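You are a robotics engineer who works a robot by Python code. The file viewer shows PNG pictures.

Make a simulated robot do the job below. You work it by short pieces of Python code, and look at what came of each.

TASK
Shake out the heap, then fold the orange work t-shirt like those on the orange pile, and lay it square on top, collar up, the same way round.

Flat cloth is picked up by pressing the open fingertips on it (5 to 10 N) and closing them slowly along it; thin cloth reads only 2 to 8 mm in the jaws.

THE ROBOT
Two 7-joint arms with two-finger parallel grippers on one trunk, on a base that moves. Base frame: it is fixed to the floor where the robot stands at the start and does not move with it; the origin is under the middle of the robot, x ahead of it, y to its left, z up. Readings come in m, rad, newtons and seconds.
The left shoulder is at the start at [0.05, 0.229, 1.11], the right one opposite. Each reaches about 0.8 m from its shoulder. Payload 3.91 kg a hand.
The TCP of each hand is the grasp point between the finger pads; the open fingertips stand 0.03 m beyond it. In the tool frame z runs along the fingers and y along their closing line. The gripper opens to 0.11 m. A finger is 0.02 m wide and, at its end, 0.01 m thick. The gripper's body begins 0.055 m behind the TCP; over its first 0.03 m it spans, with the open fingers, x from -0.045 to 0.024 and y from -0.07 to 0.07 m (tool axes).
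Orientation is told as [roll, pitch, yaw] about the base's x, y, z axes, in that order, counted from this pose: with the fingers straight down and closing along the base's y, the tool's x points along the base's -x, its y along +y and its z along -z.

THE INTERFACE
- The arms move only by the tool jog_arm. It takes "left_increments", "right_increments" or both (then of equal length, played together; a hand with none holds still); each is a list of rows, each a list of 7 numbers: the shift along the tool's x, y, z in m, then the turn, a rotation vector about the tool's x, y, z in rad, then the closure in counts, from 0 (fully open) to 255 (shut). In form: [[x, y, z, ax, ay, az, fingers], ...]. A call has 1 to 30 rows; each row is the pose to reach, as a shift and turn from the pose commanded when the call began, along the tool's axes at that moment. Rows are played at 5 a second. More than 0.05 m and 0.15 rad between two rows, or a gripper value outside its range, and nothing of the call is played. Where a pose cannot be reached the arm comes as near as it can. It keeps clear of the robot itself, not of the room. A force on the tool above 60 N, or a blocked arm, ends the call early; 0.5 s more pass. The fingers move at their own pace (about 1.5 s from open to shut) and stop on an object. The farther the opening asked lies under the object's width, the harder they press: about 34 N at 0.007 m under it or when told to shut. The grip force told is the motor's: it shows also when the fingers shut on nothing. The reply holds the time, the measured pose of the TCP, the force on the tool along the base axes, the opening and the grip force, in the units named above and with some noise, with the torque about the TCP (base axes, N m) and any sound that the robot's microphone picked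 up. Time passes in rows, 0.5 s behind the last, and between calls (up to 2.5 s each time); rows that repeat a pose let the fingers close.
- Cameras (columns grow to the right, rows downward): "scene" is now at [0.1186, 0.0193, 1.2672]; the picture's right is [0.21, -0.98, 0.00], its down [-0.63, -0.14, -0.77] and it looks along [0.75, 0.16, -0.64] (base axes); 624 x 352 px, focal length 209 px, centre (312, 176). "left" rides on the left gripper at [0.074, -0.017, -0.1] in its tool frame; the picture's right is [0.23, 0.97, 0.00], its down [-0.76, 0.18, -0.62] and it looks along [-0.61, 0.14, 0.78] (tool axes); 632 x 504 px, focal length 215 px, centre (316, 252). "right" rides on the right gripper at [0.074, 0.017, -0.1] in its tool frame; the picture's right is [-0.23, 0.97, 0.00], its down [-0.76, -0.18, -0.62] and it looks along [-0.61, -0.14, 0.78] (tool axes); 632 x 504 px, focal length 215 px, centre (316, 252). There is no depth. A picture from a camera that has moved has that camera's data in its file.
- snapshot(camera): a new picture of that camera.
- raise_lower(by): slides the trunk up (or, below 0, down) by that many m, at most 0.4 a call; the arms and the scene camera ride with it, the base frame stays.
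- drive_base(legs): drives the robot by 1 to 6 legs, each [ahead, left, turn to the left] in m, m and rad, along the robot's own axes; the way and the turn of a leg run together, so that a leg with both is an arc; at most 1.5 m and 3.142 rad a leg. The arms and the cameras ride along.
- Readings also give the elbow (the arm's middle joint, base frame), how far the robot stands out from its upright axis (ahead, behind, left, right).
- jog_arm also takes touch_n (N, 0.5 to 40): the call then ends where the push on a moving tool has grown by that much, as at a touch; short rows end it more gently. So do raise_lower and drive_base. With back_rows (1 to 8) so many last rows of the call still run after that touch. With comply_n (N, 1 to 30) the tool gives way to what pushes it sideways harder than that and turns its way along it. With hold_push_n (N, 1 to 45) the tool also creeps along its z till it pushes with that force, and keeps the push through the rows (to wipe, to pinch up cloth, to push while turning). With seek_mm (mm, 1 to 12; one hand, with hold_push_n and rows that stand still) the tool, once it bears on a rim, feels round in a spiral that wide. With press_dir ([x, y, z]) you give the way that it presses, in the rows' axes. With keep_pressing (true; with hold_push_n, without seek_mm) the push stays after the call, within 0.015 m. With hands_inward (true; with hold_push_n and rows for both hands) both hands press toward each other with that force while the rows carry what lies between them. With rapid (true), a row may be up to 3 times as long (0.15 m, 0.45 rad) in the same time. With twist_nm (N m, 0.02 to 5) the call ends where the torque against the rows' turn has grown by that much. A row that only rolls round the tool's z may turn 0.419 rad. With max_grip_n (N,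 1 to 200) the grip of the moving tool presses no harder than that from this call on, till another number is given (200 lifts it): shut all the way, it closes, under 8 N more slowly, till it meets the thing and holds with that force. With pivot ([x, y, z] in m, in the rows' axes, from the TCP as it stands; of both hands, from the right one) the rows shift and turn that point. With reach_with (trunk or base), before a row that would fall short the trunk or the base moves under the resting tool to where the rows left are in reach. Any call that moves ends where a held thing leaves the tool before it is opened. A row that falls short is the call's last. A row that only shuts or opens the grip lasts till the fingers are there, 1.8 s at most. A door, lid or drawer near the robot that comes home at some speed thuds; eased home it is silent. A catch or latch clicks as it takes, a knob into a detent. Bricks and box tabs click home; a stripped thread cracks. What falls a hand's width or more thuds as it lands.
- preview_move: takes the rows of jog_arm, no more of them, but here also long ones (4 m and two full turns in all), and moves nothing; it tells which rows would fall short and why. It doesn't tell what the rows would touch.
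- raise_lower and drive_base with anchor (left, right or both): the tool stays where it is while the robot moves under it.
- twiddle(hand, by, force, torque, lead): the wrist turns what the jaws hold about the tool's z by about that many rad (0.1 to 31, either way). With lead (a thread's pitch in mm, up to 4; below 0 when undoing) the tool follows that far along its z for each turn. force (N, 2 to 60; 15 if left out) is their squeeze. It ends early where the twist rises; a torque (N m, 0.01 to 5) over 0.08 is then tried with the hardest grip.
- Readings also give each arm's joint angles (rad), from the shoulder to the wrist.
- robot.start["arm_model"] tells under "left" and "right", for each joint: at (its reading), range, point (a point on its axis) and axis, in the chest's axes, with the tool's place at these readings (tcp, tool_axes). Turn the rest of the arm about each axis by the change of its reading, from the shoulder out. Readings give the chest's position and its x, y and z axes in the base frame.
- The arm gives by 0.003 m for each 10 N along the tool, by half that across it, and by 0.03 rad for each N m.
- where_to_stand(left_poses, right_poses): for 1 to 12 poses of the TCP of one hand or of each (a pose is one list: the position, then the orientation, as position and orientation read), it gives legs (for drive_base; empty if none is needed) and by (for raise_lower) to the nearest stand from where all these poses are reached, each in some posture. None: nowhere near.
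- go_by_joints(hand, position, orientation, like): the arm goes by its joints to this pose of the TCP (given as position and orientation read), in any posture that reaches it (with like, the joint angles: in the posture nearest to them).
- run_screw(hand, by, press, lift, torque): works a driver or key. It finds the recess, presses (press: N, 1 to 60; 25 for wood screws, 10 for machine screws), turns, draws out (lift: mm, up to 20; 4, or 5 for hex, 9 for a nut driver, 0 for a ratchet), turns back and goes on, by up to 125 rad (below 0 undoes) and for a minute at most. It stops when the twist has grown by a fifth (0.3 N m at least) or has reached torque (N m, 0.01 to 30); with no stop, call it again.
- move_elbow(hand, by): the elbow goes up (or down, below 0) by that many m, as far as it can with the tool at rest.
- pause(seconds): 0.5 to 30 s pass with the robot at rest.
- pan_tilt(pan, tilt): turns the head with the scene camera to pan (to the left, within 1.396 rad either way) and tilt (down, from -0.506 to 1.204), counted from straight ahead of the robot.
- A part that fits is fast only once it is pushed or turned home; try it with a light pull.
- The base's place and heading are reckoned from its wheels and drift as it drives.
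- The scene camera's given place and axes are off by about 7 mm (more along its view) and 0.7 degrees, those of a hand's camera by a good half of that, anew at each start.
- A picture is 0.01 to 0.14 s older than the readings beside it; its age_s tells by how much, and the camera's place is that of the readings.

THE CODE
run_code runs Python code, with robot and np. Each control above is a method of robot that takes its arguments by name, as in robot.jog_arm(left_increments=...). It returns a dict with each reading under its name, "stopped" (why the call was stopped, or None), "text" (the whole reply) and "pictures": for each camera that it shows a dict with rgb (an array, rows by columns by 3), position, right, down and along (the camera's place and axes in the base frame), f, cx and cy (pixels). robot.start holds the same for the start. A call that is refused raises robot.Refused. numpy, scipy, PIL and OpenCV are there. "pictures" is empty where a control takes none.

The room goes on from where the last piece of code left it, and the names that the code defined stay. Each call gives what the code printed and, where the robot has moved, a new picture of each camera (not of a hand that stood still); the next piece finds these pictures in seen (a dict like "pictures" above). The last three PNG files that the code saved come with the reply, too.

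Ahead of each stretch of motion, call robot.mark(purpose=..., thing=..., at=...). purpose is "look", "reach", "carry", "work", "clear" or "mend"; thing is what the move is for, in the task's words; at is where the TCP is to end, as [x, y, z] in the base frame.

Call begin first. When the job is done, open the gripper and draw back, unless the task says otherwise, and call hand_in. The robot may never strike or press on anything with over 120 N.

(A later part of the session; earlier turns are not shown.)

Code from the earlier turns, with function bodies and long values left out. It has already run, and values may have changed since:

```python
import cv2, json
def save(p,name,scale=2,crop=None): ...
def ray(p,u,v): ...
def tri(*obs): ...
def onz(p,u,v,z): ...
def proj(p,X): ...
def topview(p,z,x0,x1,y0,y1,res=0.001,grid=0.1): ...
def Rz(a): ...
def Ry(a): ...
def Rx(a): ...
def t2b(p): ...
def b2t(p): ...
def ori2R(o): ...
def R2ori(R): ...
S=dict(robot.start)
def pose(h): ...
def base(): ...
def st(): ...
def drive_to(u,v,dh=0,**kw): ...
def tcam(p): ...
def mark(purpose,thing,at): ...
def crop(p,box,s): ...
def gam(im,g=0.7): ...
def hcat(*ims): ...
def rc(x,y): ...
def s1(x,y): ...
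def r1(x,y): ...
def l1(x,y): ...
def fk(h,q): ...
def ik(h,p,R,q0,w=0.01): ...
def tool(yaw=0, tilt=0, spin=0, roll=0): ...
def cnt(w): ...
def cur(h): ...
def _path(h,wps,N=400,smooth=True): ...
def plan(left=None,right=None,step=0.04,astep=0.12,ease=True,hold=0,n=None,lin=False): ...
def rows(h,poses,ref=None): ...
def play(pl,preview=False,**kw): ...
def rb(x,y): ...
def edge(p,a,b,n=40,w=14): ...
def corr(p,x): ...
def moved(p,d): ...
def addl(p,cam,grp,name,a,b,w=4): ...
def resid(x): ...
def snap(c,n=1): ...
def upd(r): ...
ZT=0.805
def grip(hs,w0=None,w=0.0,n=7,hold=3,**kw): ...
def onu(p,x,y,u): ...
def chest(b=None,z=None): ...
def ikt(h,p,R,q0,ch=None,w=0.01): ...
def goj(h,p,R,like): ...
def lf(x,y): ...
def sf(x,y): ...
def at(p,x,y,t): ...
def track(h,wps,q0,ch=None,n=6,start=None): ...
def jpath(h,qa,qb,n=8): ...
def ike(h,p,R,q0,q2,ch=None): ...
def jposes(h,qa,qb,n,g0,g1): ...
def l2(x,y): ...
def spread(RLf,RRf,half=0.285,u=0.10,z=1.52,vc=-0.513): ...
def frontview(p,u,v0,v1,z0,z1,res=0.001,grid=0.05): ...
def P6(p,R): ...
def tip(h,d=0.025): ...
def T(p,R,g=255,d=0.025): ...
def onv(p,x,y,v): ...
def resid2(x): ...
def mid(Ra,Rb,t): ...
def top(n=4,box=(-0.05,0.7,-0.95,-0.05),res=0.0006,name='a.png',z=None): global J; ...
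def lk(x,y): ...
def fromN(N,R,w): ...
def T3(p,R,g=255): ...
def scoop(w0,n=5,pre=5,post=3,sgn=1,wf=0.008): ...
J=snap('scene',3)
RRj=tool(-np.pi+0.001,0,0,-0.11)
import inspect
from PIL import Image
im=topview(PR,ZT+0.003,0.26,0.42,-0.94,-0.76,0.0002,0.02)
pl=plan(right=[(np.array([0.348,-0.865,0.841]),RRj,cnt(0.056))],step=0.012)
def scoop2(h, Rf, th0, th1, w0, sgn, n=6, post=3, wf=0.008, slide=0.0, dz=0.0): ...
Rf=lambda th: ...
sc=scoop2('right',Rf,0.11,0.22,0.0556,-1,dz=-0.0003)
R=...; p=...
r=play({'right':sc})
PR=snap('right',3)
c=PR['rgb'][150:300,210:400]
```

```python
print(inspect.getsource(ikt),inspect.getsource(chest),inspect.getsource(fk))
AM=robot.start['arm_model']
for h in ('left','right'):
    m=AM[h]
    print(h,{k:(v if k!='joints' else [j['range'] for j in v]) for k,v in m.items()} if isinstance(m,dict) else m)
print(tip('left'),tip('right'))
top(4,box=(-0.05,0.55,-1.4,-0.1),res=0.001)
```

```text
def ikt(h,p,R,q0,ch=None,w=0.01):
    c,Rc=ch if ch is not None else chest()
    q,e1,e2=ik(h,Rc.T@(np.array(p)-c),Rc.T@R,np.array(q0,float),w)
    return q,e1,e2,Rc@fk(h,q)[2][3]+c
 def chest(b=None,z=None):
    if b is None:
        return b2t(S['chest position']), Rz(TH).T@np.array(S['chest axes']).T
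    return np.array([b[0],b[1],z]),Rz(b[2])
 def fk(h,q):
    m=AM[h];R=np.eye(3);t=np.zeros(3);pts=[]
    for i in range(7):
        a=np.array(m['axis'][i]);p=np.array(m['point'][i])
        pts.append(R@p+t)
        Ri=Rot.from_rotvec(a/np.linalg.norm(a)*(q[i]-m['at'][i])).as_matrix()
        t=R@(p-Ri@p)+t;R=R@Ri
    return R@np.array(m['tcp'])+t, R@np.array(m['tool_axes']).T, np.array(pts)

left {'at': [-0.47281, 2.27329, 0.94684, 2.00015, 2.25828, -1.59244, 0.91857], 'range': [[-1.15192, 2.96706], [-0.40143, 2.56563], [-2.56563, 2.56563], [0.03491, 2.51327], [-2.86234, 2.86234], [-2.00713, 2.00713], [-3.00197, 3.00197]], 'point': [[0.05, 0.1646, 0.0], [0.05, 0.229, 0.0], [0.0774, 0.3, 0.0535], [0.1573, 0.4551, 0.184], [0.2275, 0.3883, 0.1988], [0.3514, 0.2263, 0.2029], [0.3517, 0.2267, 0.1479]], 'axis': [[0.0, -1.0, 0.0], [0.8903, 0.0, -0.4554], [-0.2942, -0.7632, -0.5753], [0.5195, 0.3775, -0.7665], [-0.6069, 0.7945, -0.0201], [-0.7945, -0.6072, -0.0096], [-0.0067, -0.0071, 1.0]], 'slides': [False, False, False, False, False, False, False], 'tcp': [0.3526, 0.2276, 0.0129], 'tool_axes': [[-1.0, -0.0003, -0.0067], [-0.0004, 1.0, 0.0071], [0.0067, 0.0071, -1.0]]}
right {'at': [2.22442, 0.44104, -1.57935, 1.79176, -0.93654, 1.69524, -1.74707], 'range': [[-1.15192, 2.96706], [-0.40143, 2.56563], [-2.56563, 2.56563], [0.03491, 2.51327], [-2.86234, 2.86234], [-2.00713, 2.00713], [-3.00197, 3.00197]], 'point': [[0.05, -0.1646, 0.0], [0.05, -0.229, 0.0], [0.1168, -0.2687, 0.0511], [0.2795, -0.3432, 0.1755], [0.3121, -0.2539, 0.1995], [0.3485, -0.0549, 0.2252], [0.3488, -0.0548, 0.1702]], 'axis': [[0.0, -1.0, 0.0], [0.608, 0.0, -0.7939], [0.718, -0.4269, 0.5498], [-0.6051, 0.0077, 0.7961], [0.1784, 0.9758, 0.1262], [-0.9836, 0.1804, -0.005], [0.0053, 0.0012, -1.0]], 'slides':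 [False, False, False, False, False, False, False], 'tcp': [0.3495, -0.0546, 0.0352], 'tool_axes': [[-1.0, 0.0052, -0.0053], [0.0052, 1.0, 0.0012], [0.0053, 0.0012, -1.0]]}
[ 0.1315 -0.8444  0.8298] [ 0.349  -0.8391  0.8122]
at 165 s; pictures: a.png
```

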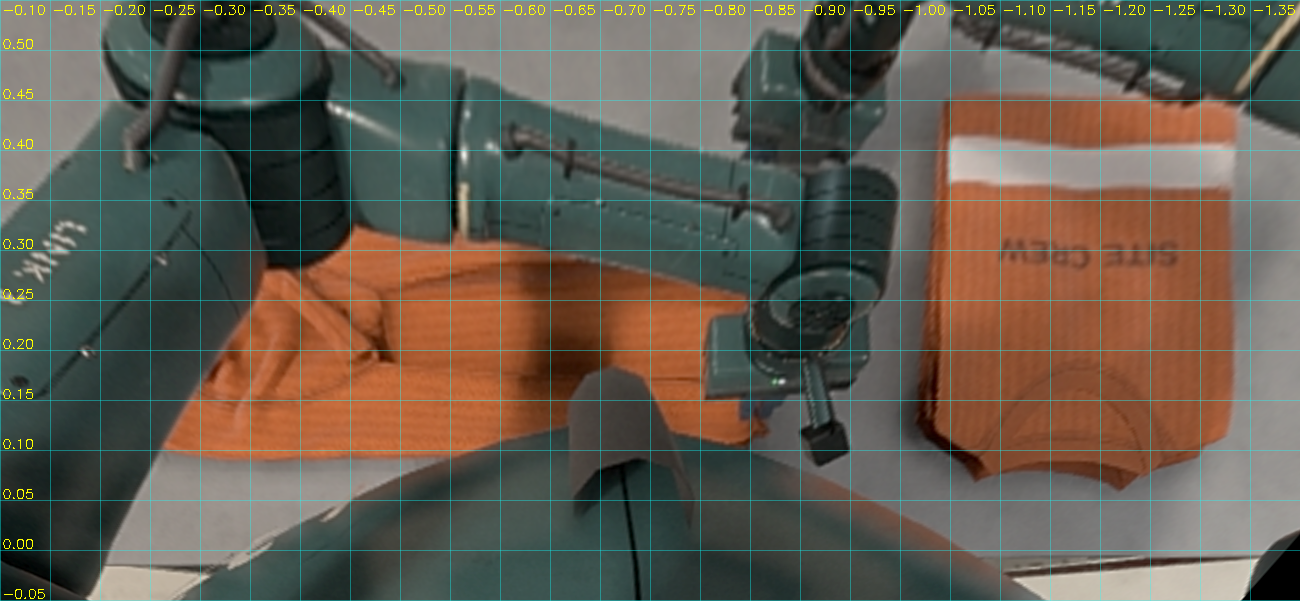

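```python
RL=lambda r: tool(0,0,0,r)          # r<0: fingers lean to -v
RR=lambda r: tool(-np.pi+0.001,0,0,-r)
print(RL(-0.4)[:,2],RR(-0.4)[:,2])
def chain(h,poses,q0,ch):
    q=np.array(q0)
    for p,R,*_ in poses:
        q,e1,e2,el=ikt(h,p,R,q,ch)
    return q,e1,e2,el
L1=[T([0.130,-0.865,0.88],RL(-0.2)),T([0.128,-0.905,1.01],RL(-0.4))]
R1=[T([0.349,-0.862,0.875],RR(0.1)),T([0.350,-0.905,1.01],RR(-0.2))]
pl1=plan(left=L1,right=R1,step=0.025)
play(pl1,preview=True)
qs={}
for h in ('left','right'):
    q,e1,e2,el=chain(h,pl1[h],S[h+'_joint angles'],chest());qs[h]=q;print(h,q.round(2),round(e1,4),round(e2,3),el.round(2))
for cz in (1.2,1.12):
  for vb in (-0.32,):
    ch=chest([-0.179,vb,0],cz)
    for h,u,Rf in (('left',0.126,RL),('right',0.349,RR)):
        for r in (-0.6,-0.9):
            ps=[T([u,-0.555+0.12*t,1.01-0.17*t],Rf(-0.3+(r+0.3)*t)) for t in np.linspace(0,1,8)]
            q,e1,e2,el=chain(h,ps,qs[h],ch);print(cz,vb,h,r,q.round(2),round(e1,4),round(e2,3),el.round(2))
```

```text
[ 0.     -0.3894 -0.9211] [ 0.0004 -0.3894 -0.9211]
10 rows: every row is in reach
left [ 1.43 -0.21 -1.43  1.58  1.35 -1.35  1.77] 0.0 0.0 [ 0.17 -0.53  1.16]
right [ 1.8   0.61 -1.85  1.46 -1.51  1.59  0.81] 0.0 0.0 [ 0.13 -1.06  1.25]
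1.2 -0.32 left -0.6 [ 1.07  0.31 -1.69  1.91  0.97 -0.89  1.68] 0.0 0.0 [ 0.13 -0.02  1.05]
1.2 -0.32 left -0.9 [ 0.94  0.46 -1.67  1.92  0.95 -0.53  1.51] 0.0 0.0 [0.1  0.03 1.03]
1.2 -0.32 right -0.6 [ 1.44 -0.03 -2.06  0.93 -1.71  1.61  1.02] 0.0 0.0 [ 0.18 -0.52  1.15]
1.2 -0.32 right -0.9 [ 1.3  -0.29 -2.21  0.53 -1.79  1.77  0.9 ] 0.0 0.0 [ 0.15 -0.45  1.11]
1.12 -0.32 left -0.6 [ 1.15  0.31 -1.54  2.04  1.09 -1.07  1.72] 0.0 0.0 [ 0.15 -0.01  1.  ]
1.12 -0.32 left -0.9 [ 0.97  0.48 -1.5   2.08  1.02 -0.75  1.56] 0.0 0.0 [0.11 0.03 0.96]
1.12 -0.32 right -0.6 [ 1.61  0.03 -2.01  1.09 -1.63  1.71  1.04] 0.0 0.0 [ 0.18 -0.54  1.12]
1.12 -0.32 right -0.9 [ 1.53 -0.18 -2.15  0.83 -1.71  1.88  0.98] 0.0 0.0 [ 0.17 -0.48  1.1 ]
at 165 s; pictures: scene
```

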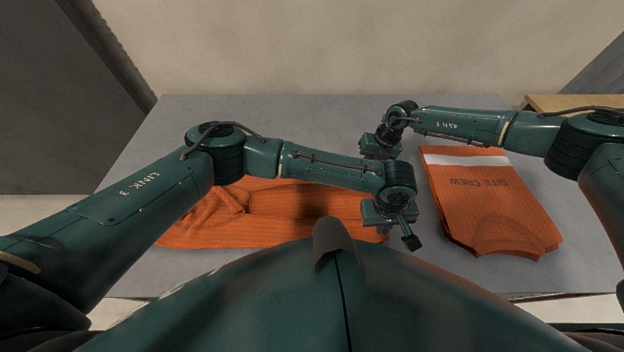

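```python
mark('work','orange work t-shirt: fold the hem up to the shoulders',[0.24,-0.895,1.033])
r=play(pl1);st()
top(4,box=(-0.05,0.55,-1.15,-0.1),res=0.0009)
PR=snap('right',2); PL=snap('left',2)
Image.fromarray(np.hstack([gam(PL['rgb'],0.8),gam(PR['rgb'],0.8)])).save('b.png')
```

```text
["left joints allow a turn about the tool's z of: [4.712, -1.222]", "right joints allow a turn about the tool's z of: [2.094, -3.665]"]
t 167.9 stopped None base [-0.1787 -0.669  -0.003 ] chest z 1.199 out [0.63, 0.3, 0.3, 0.46]
left [ 0.1283 -0.8957  1.0326] z [-0.   -0.38 -0.92] y [ 0.    0.92 -0.38] F [ 0.5  0.1 -0.8] open 0.0067 g 22.2 
    q [1.422, -0.218, -1.422, 1.571, 1.346, -1.361, 1.768] elb [ 0.17 -0.53  1.16]
right [ 0.3508 -0.9     1.0298] z [-0.01 -0.2  -0.98] y [-0.   -0.98  0.2 ] F [-0.1 -0.3 -0.5] open 0.005 g 3.9 
    q [1.791, 0.609, -1.855, 1.445, -1.501, 1.587, 0.805] elb [ 0.13 -1.06  1.25]
at 168 s; pictures: scene, right, left, a.png, b.png
```

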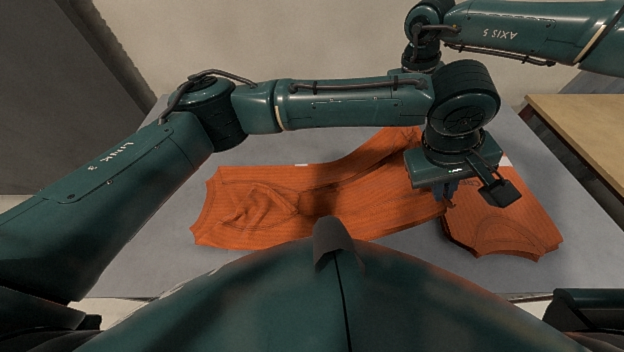

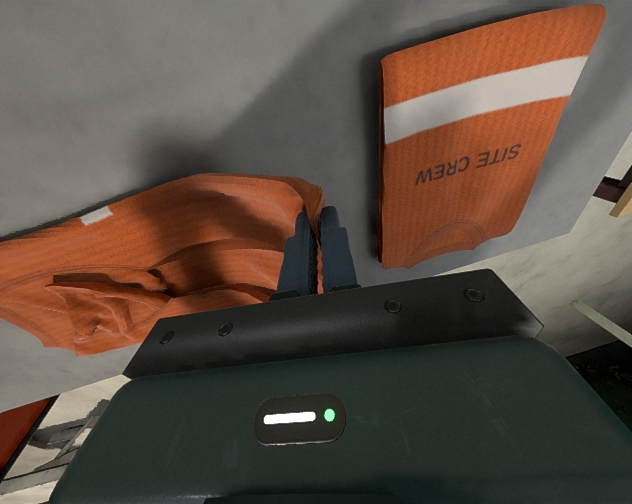

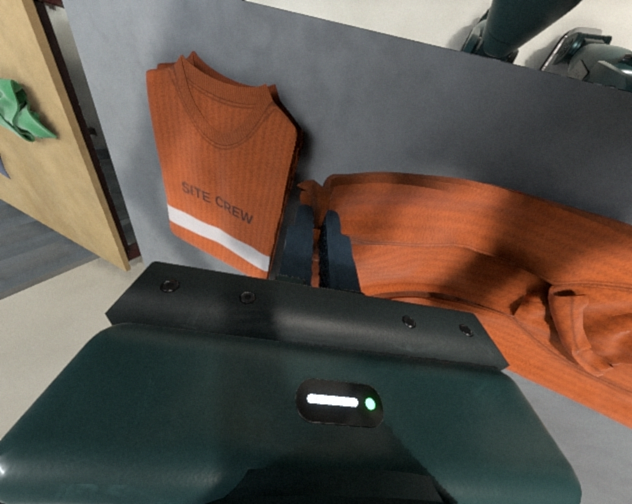

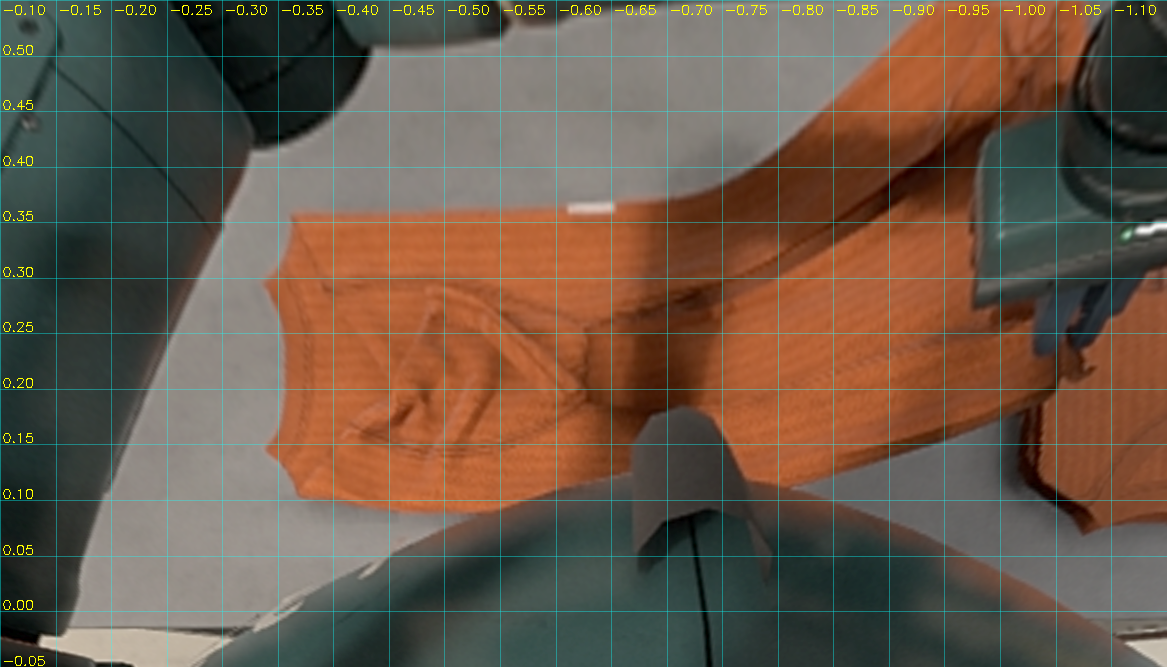

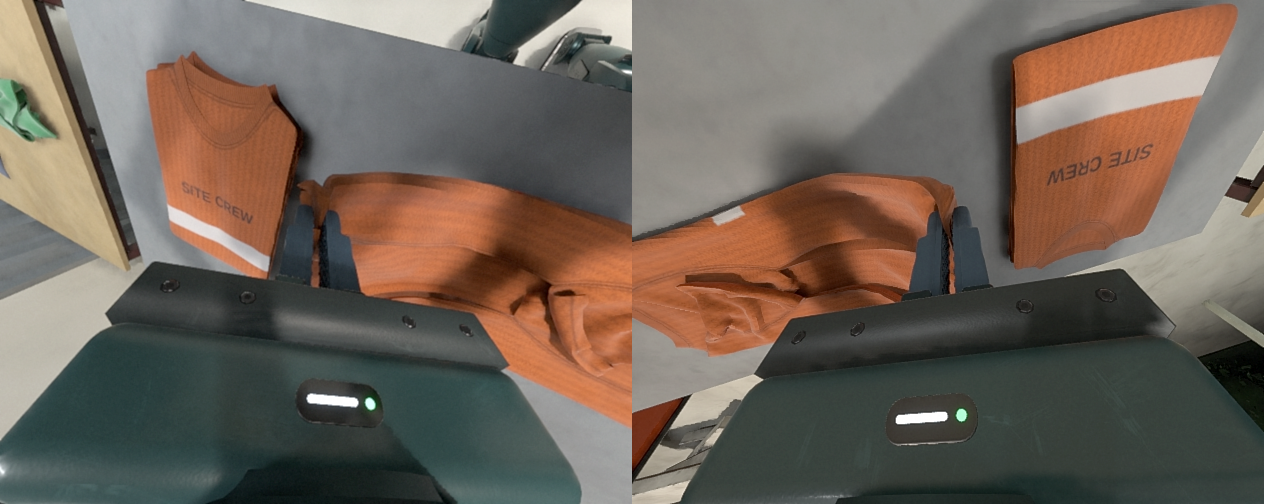

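```python
PLp,PRp,Jp=PL,PR,J
mark('work','orange work t-shirt: fold the hem up to the shoulders',[0.24,-0.55,1.031])
r=drive_to(-0.18,-0.325);print(r['stopped']);st()
top(4,box=(-0.05,0.55,-0.95,-0.1),res=0.0008)
PR=snap('right',2); PL=snap('left',2)
Image.fromarray(np.hstack([gam(PL['rgb'],0.8),gam(PR['rgb'],0.8)])).save('b.png')
```

```text
None
t 172.1 stopped None base [-0.1777 -0.3282 -0.013 ] chest z 1.1992 out [0.63, 0.3, 0.3, 0.46]
left [ 0.1266 -0.5567  1.0323] z [-0.   -0.38 -0.92] y [ 0.01  0.92 -0.38] F [0.6 0.1 0. ] open 0.0067 g 22.5 
    q [1.421, -0.218, -1.424, 1.571, 1.346, -1.361, 1.768] elb [ 0.17 -0.19  1.16]
right [ 0.3498 -0.5629  1.0295] z [-0.01 -0.19 -0.98] y [-0.01 -0.98  0.19] F [-0.2 -0.5 -0.5] open 0.005 g 5.1 
    q [1.791, 0.609, -1.855, 1.445, -1.503, 1.587, 0.805] elb [ 0.13 -0.72  1.25]
at 173 s; pictures: scene, right, left, a.png, b.png
```

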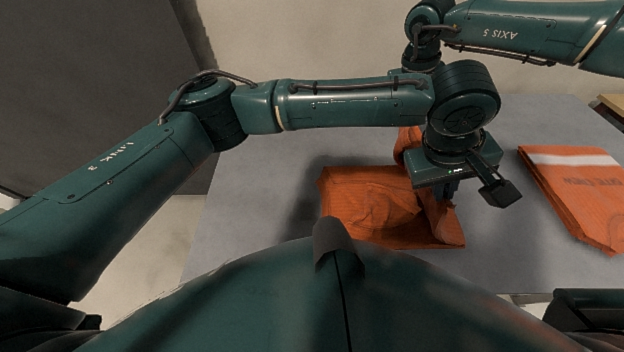

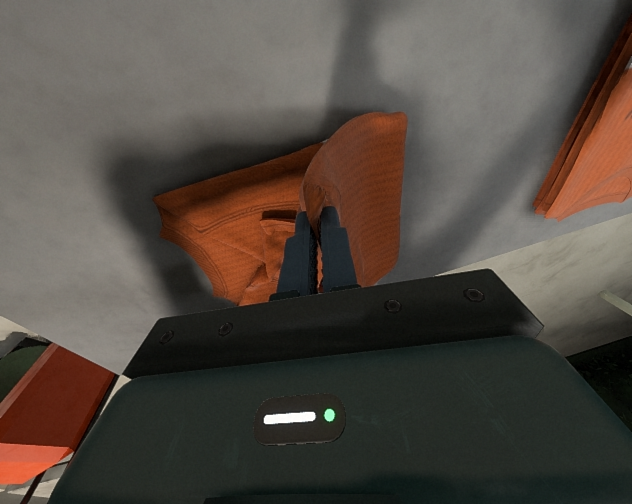

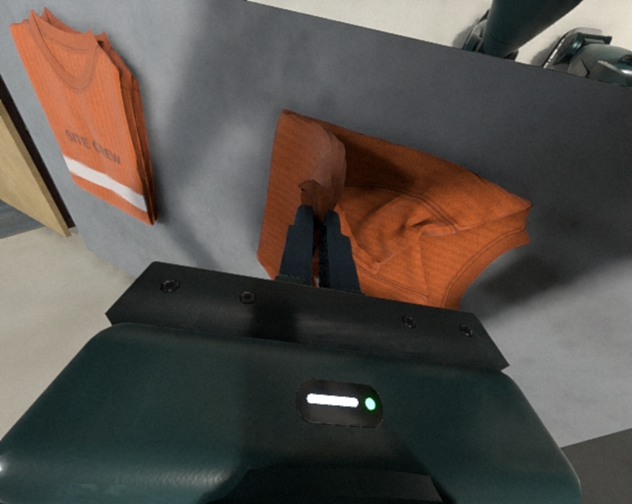

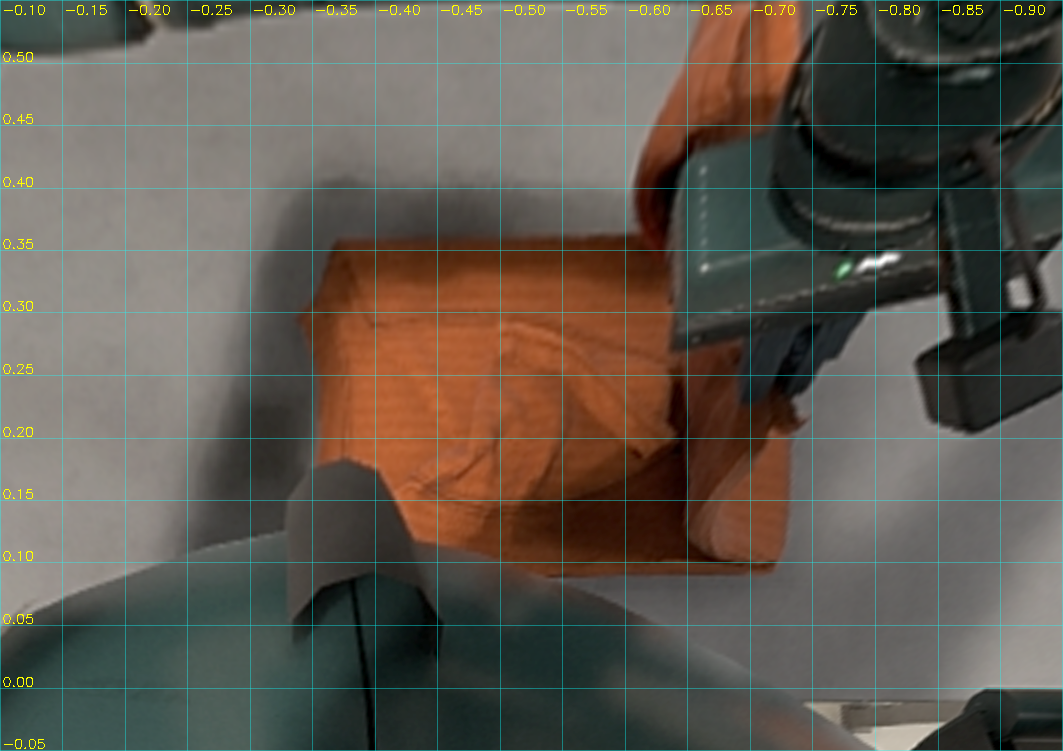

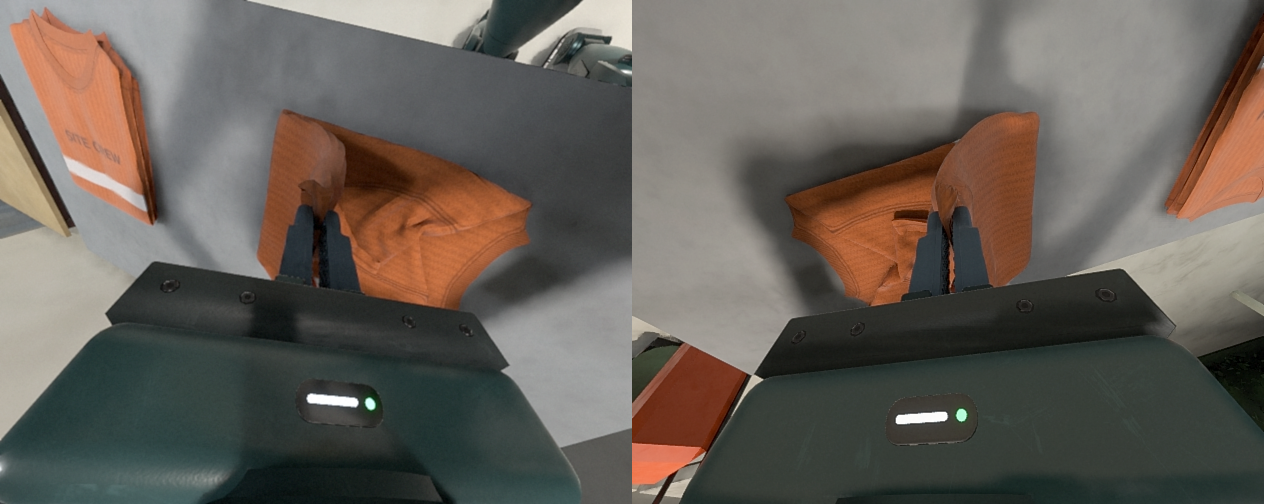

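```python
a=topview(PL,ZT+0.006,0.05,0.42,-0.8,-0.28,0.0007,0.05)
b=topview(PR,ZT+0.006,0.05,0.42,-0.8,-0.28,0.0007,0.05)
Image.fromarray(np.hstack([gam(a,0.8),gam(b,0.8)])).save('a.png')
print(tip('left',0.03),tip('right',0.03))
```

```text
[ 0.1266 -0.5682  1.0046] [ 0.3495 -0.5687  1.0001]
at 173 s; pictures: a.png
```

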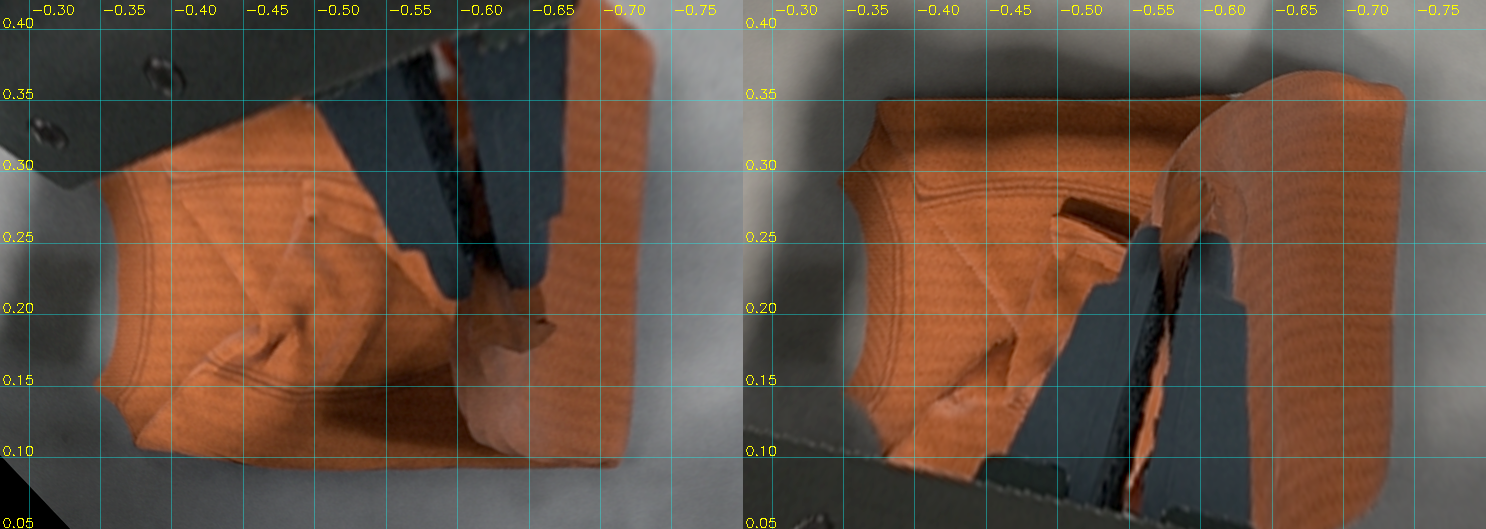

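```python
mark('work','orange work t-shirt: fold the hem up to the shoulders',[0.23,-0.54,1.06])
pl=plan(left=[T([0.121,-0.560,1.033],RL(-0.42),d=0.03)],right=[T([0.340,-0.555,1.045],RR(-0.35),d=0.03)],step=0.014)
r=play(pl);st()
def look2(box=(0.05,0.42,-0.8,-0.28),res=0.0007,z=ZT+0.008,n=2):
    global PL,PR
    PR=snap('right',n); PL=snap('left',n)
    a=topview(PL,z,*box,res,0.05);b=topview(PR,z,*box,res,0.05)
    Image.fromarray(np.hstack([gam(a,0.8),gam(b,0.8)])).save('b.png')
look2()
top(4,box=(0.0,0.5,-0.85,-0.25),res=0.0007)
```

```text
["left joints allow a turn about the tool's z of: [4.712, -1.222]", "right joints allow a turn about the tool's z of: [2.094, -3.84]"]
t 174.0 stopped None base [-0.1778 -0.328  -0.013 ] chest z 1.1992 out [0.62, 0.3, 0.3, 0.44]
left [ 0.1215 -0.5474  1.0607] z [-0.   -0.41 -0.91] y [ 0.    0.91 -0.41] F [ 0.1  0.1 -0.3] open 0.0067 g 22.0 
    q [1.452, -0.19, -1.368, 1.635, 1.368, -1.393, 1.806] elb [ 0.17 -0.18  1.17]
right [ 0.3399 -0.5446  1.0732] z [-0.   -0.34 -0.94] y [-0.   -0.94  0.34] F [-0.  -0.5 -0.4] open 0.005 g 3.9 
    q [1.878, 0.518, -1.868, 1.464, -1.513, 1.735, 0.874] elb [ 0.13 -0.7   1.28]
at 175 s; pictures: scene, right, left, b.png, a.png
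```

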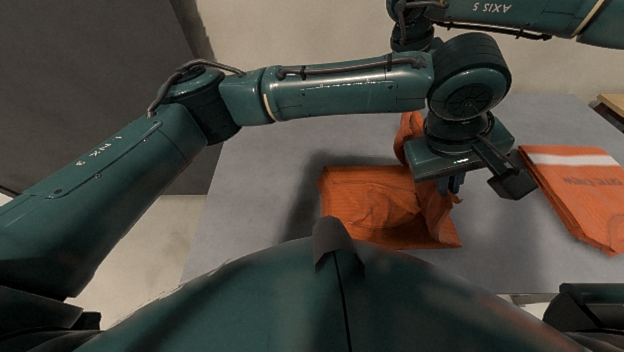

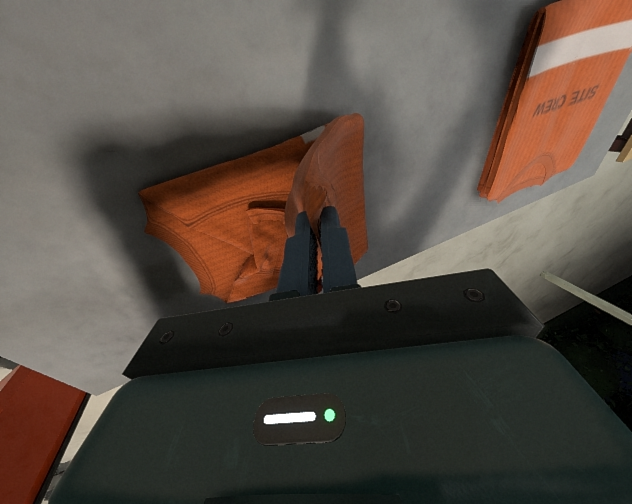

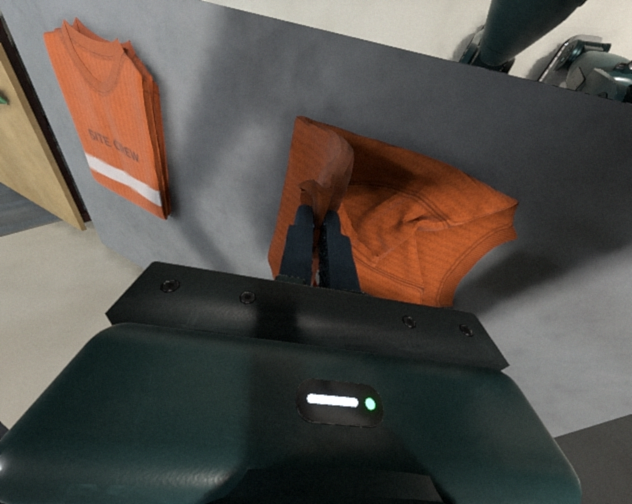

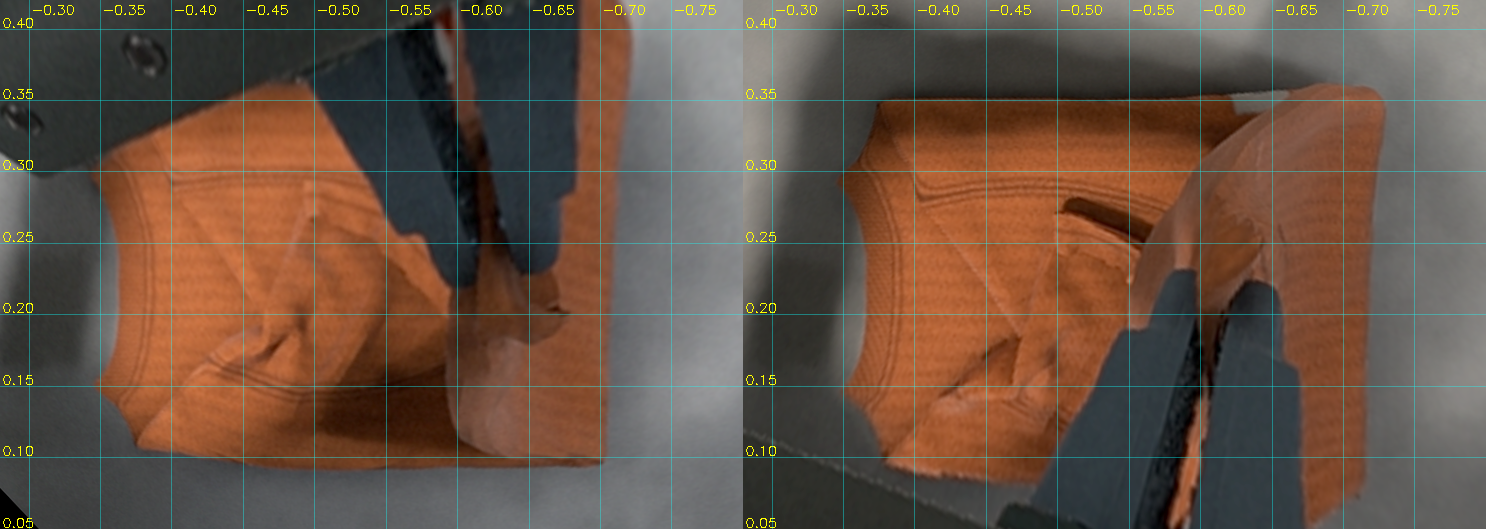

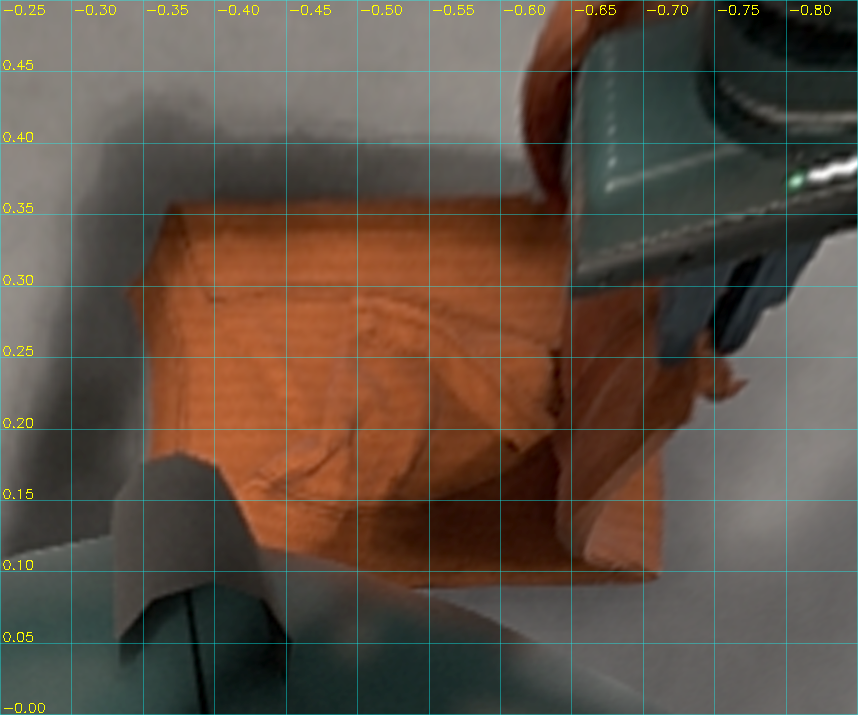

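```python
Z=0.803
Lw=[T([0.120,-0.51,Z+0.185],RL(-0.5),d=0.03),T([0.120,-0.462,Z+0.11],RL(-0.62),d=0.03),T([0.121,-0.437,Z+0.055],RL(-0.7),d=0.03)]
Rw=[T([0.339,-0.482,Z+0.198],RR(-0.45),d=0.03),T([0.338,-0.43,Z+0.115],RR(-0.55),d=0.03),T([0.337,-0.405,Z+0.055],RR(-0.6),d=0.03)]
pl=plan(left=Lw,right=Rw,step=0.022)
r=play(pl,preview=True)
for h in ('left','right'):
    q,e1,e2,el=chain(h,pl[h],S[h+'_joint angles'],chest());print(h,q.round(2),round(e1,4),round(e2,3),el.round(2))
if 'every row' in r['text']:
    mark('work','orange work t-shirt: fold the hem up to the shoulders',[0.23,-0.405,0.88])
    r=play(pl);st();look2();top(4,box=(0.0,0.5,-0.85,-0.25),res=0.0007)
```

```text
14 rows: every row is in reach
left [ 1.01  0.42 -1.61  2.02  0.94 -0.85  1.64] 0.0 0.0 [0.12 0.   1.04]
right [ 1.47 -0.14 -2.05  0.9  -1.66  1.66  1.05] 0.0 0.0 [ 0.17 -0.5   1.16]
["left joints allow a turn about the tool's z of: [6.283, -2.094]", "right joints allow a turn about the tool's z of: [1.92, -4.014]"]
t 180.3 stopped None base [-0.1778 -0.328  -0.013 ] chest z 1.1993 out [0.61, 0.3, 0.39, 0.3]
left [ 0.1207 -0.4176  0.8803] z [-0.   -0.64 -0.77] y [-0.    0.77 -0.64] F [ 0.1 -0.3  0.1] open 0.0063 g 20.8 
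    q [0.998, 0.417, -1.607, 2.014, 0.942, -0.862, 1.639] elb [0.12 0.   1.04]
right [ 0.336  -0.3872  0.8828] z [-0.   -0.57 -0.82] y [ 0.01 -0.82  0.57] F [ 0.4 -0.1  0.3] open 0.005 g 3.9 
    q [1.466, -0.138, -2.046, 0.897, -1.667, 1.669, 1.049] elb [ 0.17 -0.5   1.16]
at 181 s; pictures: scene, right, left, b.png, a.png
```

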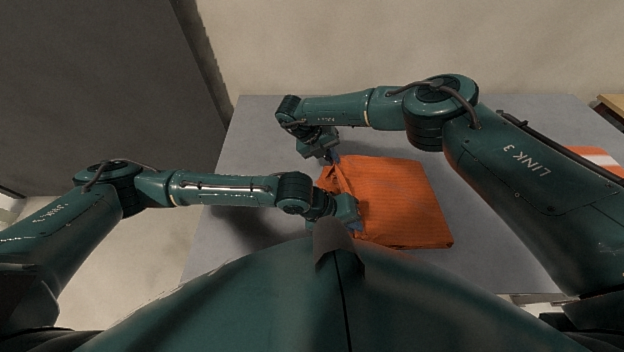

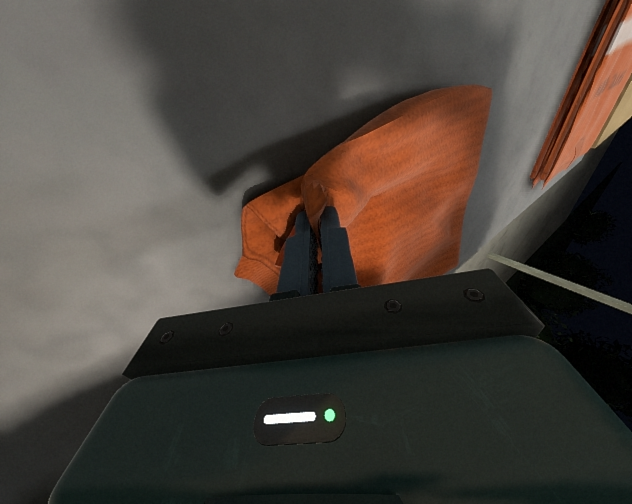

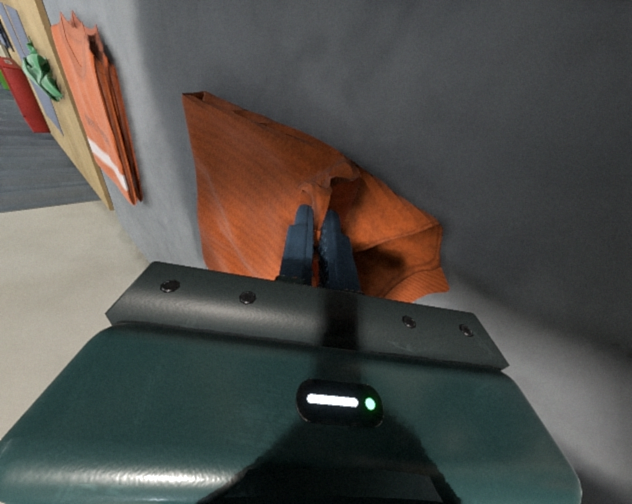

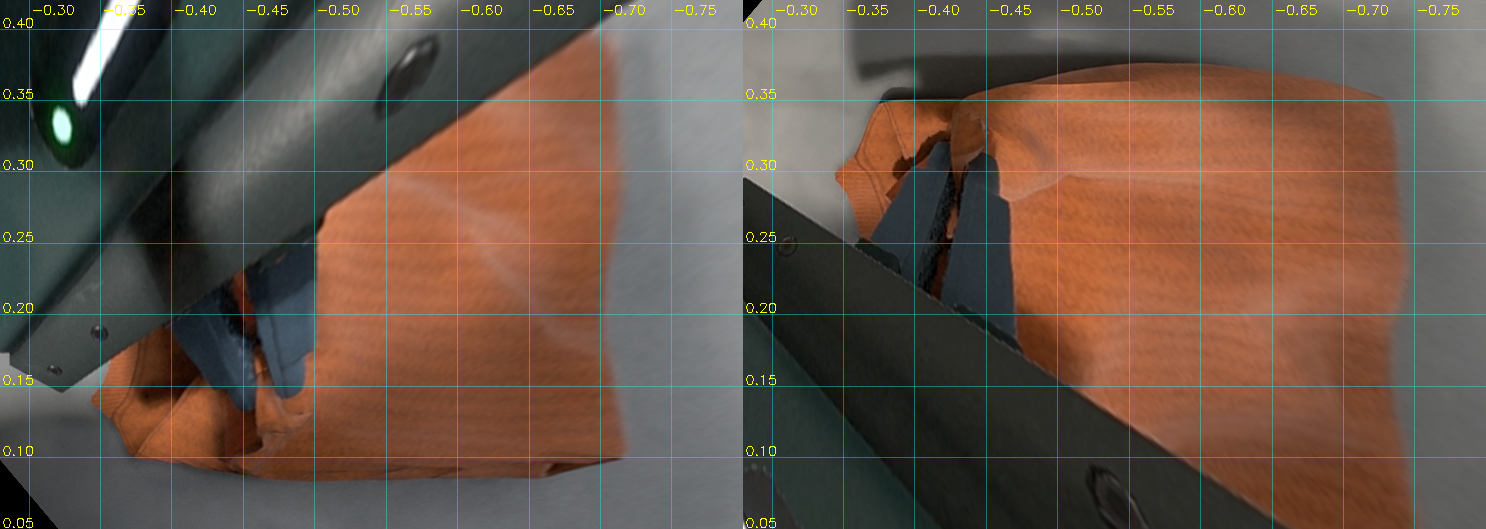

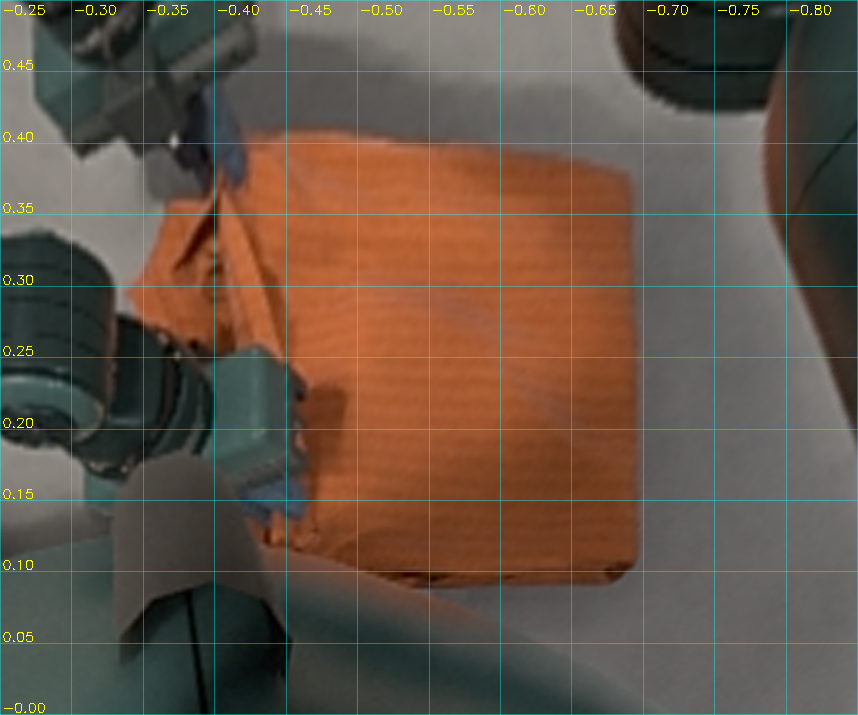

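```python
J=snap('scene',8)
def zoom(P,x0,x1,y0,y1,k,g=0.75): return gam(cv2.resize(np.ascontiguousarray(P['rgb'][y0:y1,x0:x1]),None,fx=k,fy=k,interpolation=cv2.INTER_CUBIC),g)
Image.fromarray(zoom(J,290,470,130,260,7)).save('a.png')
Image.fromarray(zoom(PL,170,470,80,320,4)).save('b.png')
Image.fromarray(zoom(PR,210,510,70,310,4)).save('c.png')
print(tip('left',0.03),tip('right',0.03))
```

```text
[ 0.1207 -0.4368  0.8573] [ 0.336  -0.4042  0.8581]
at 181 s; pictures: a.png, b.png, c.png
```

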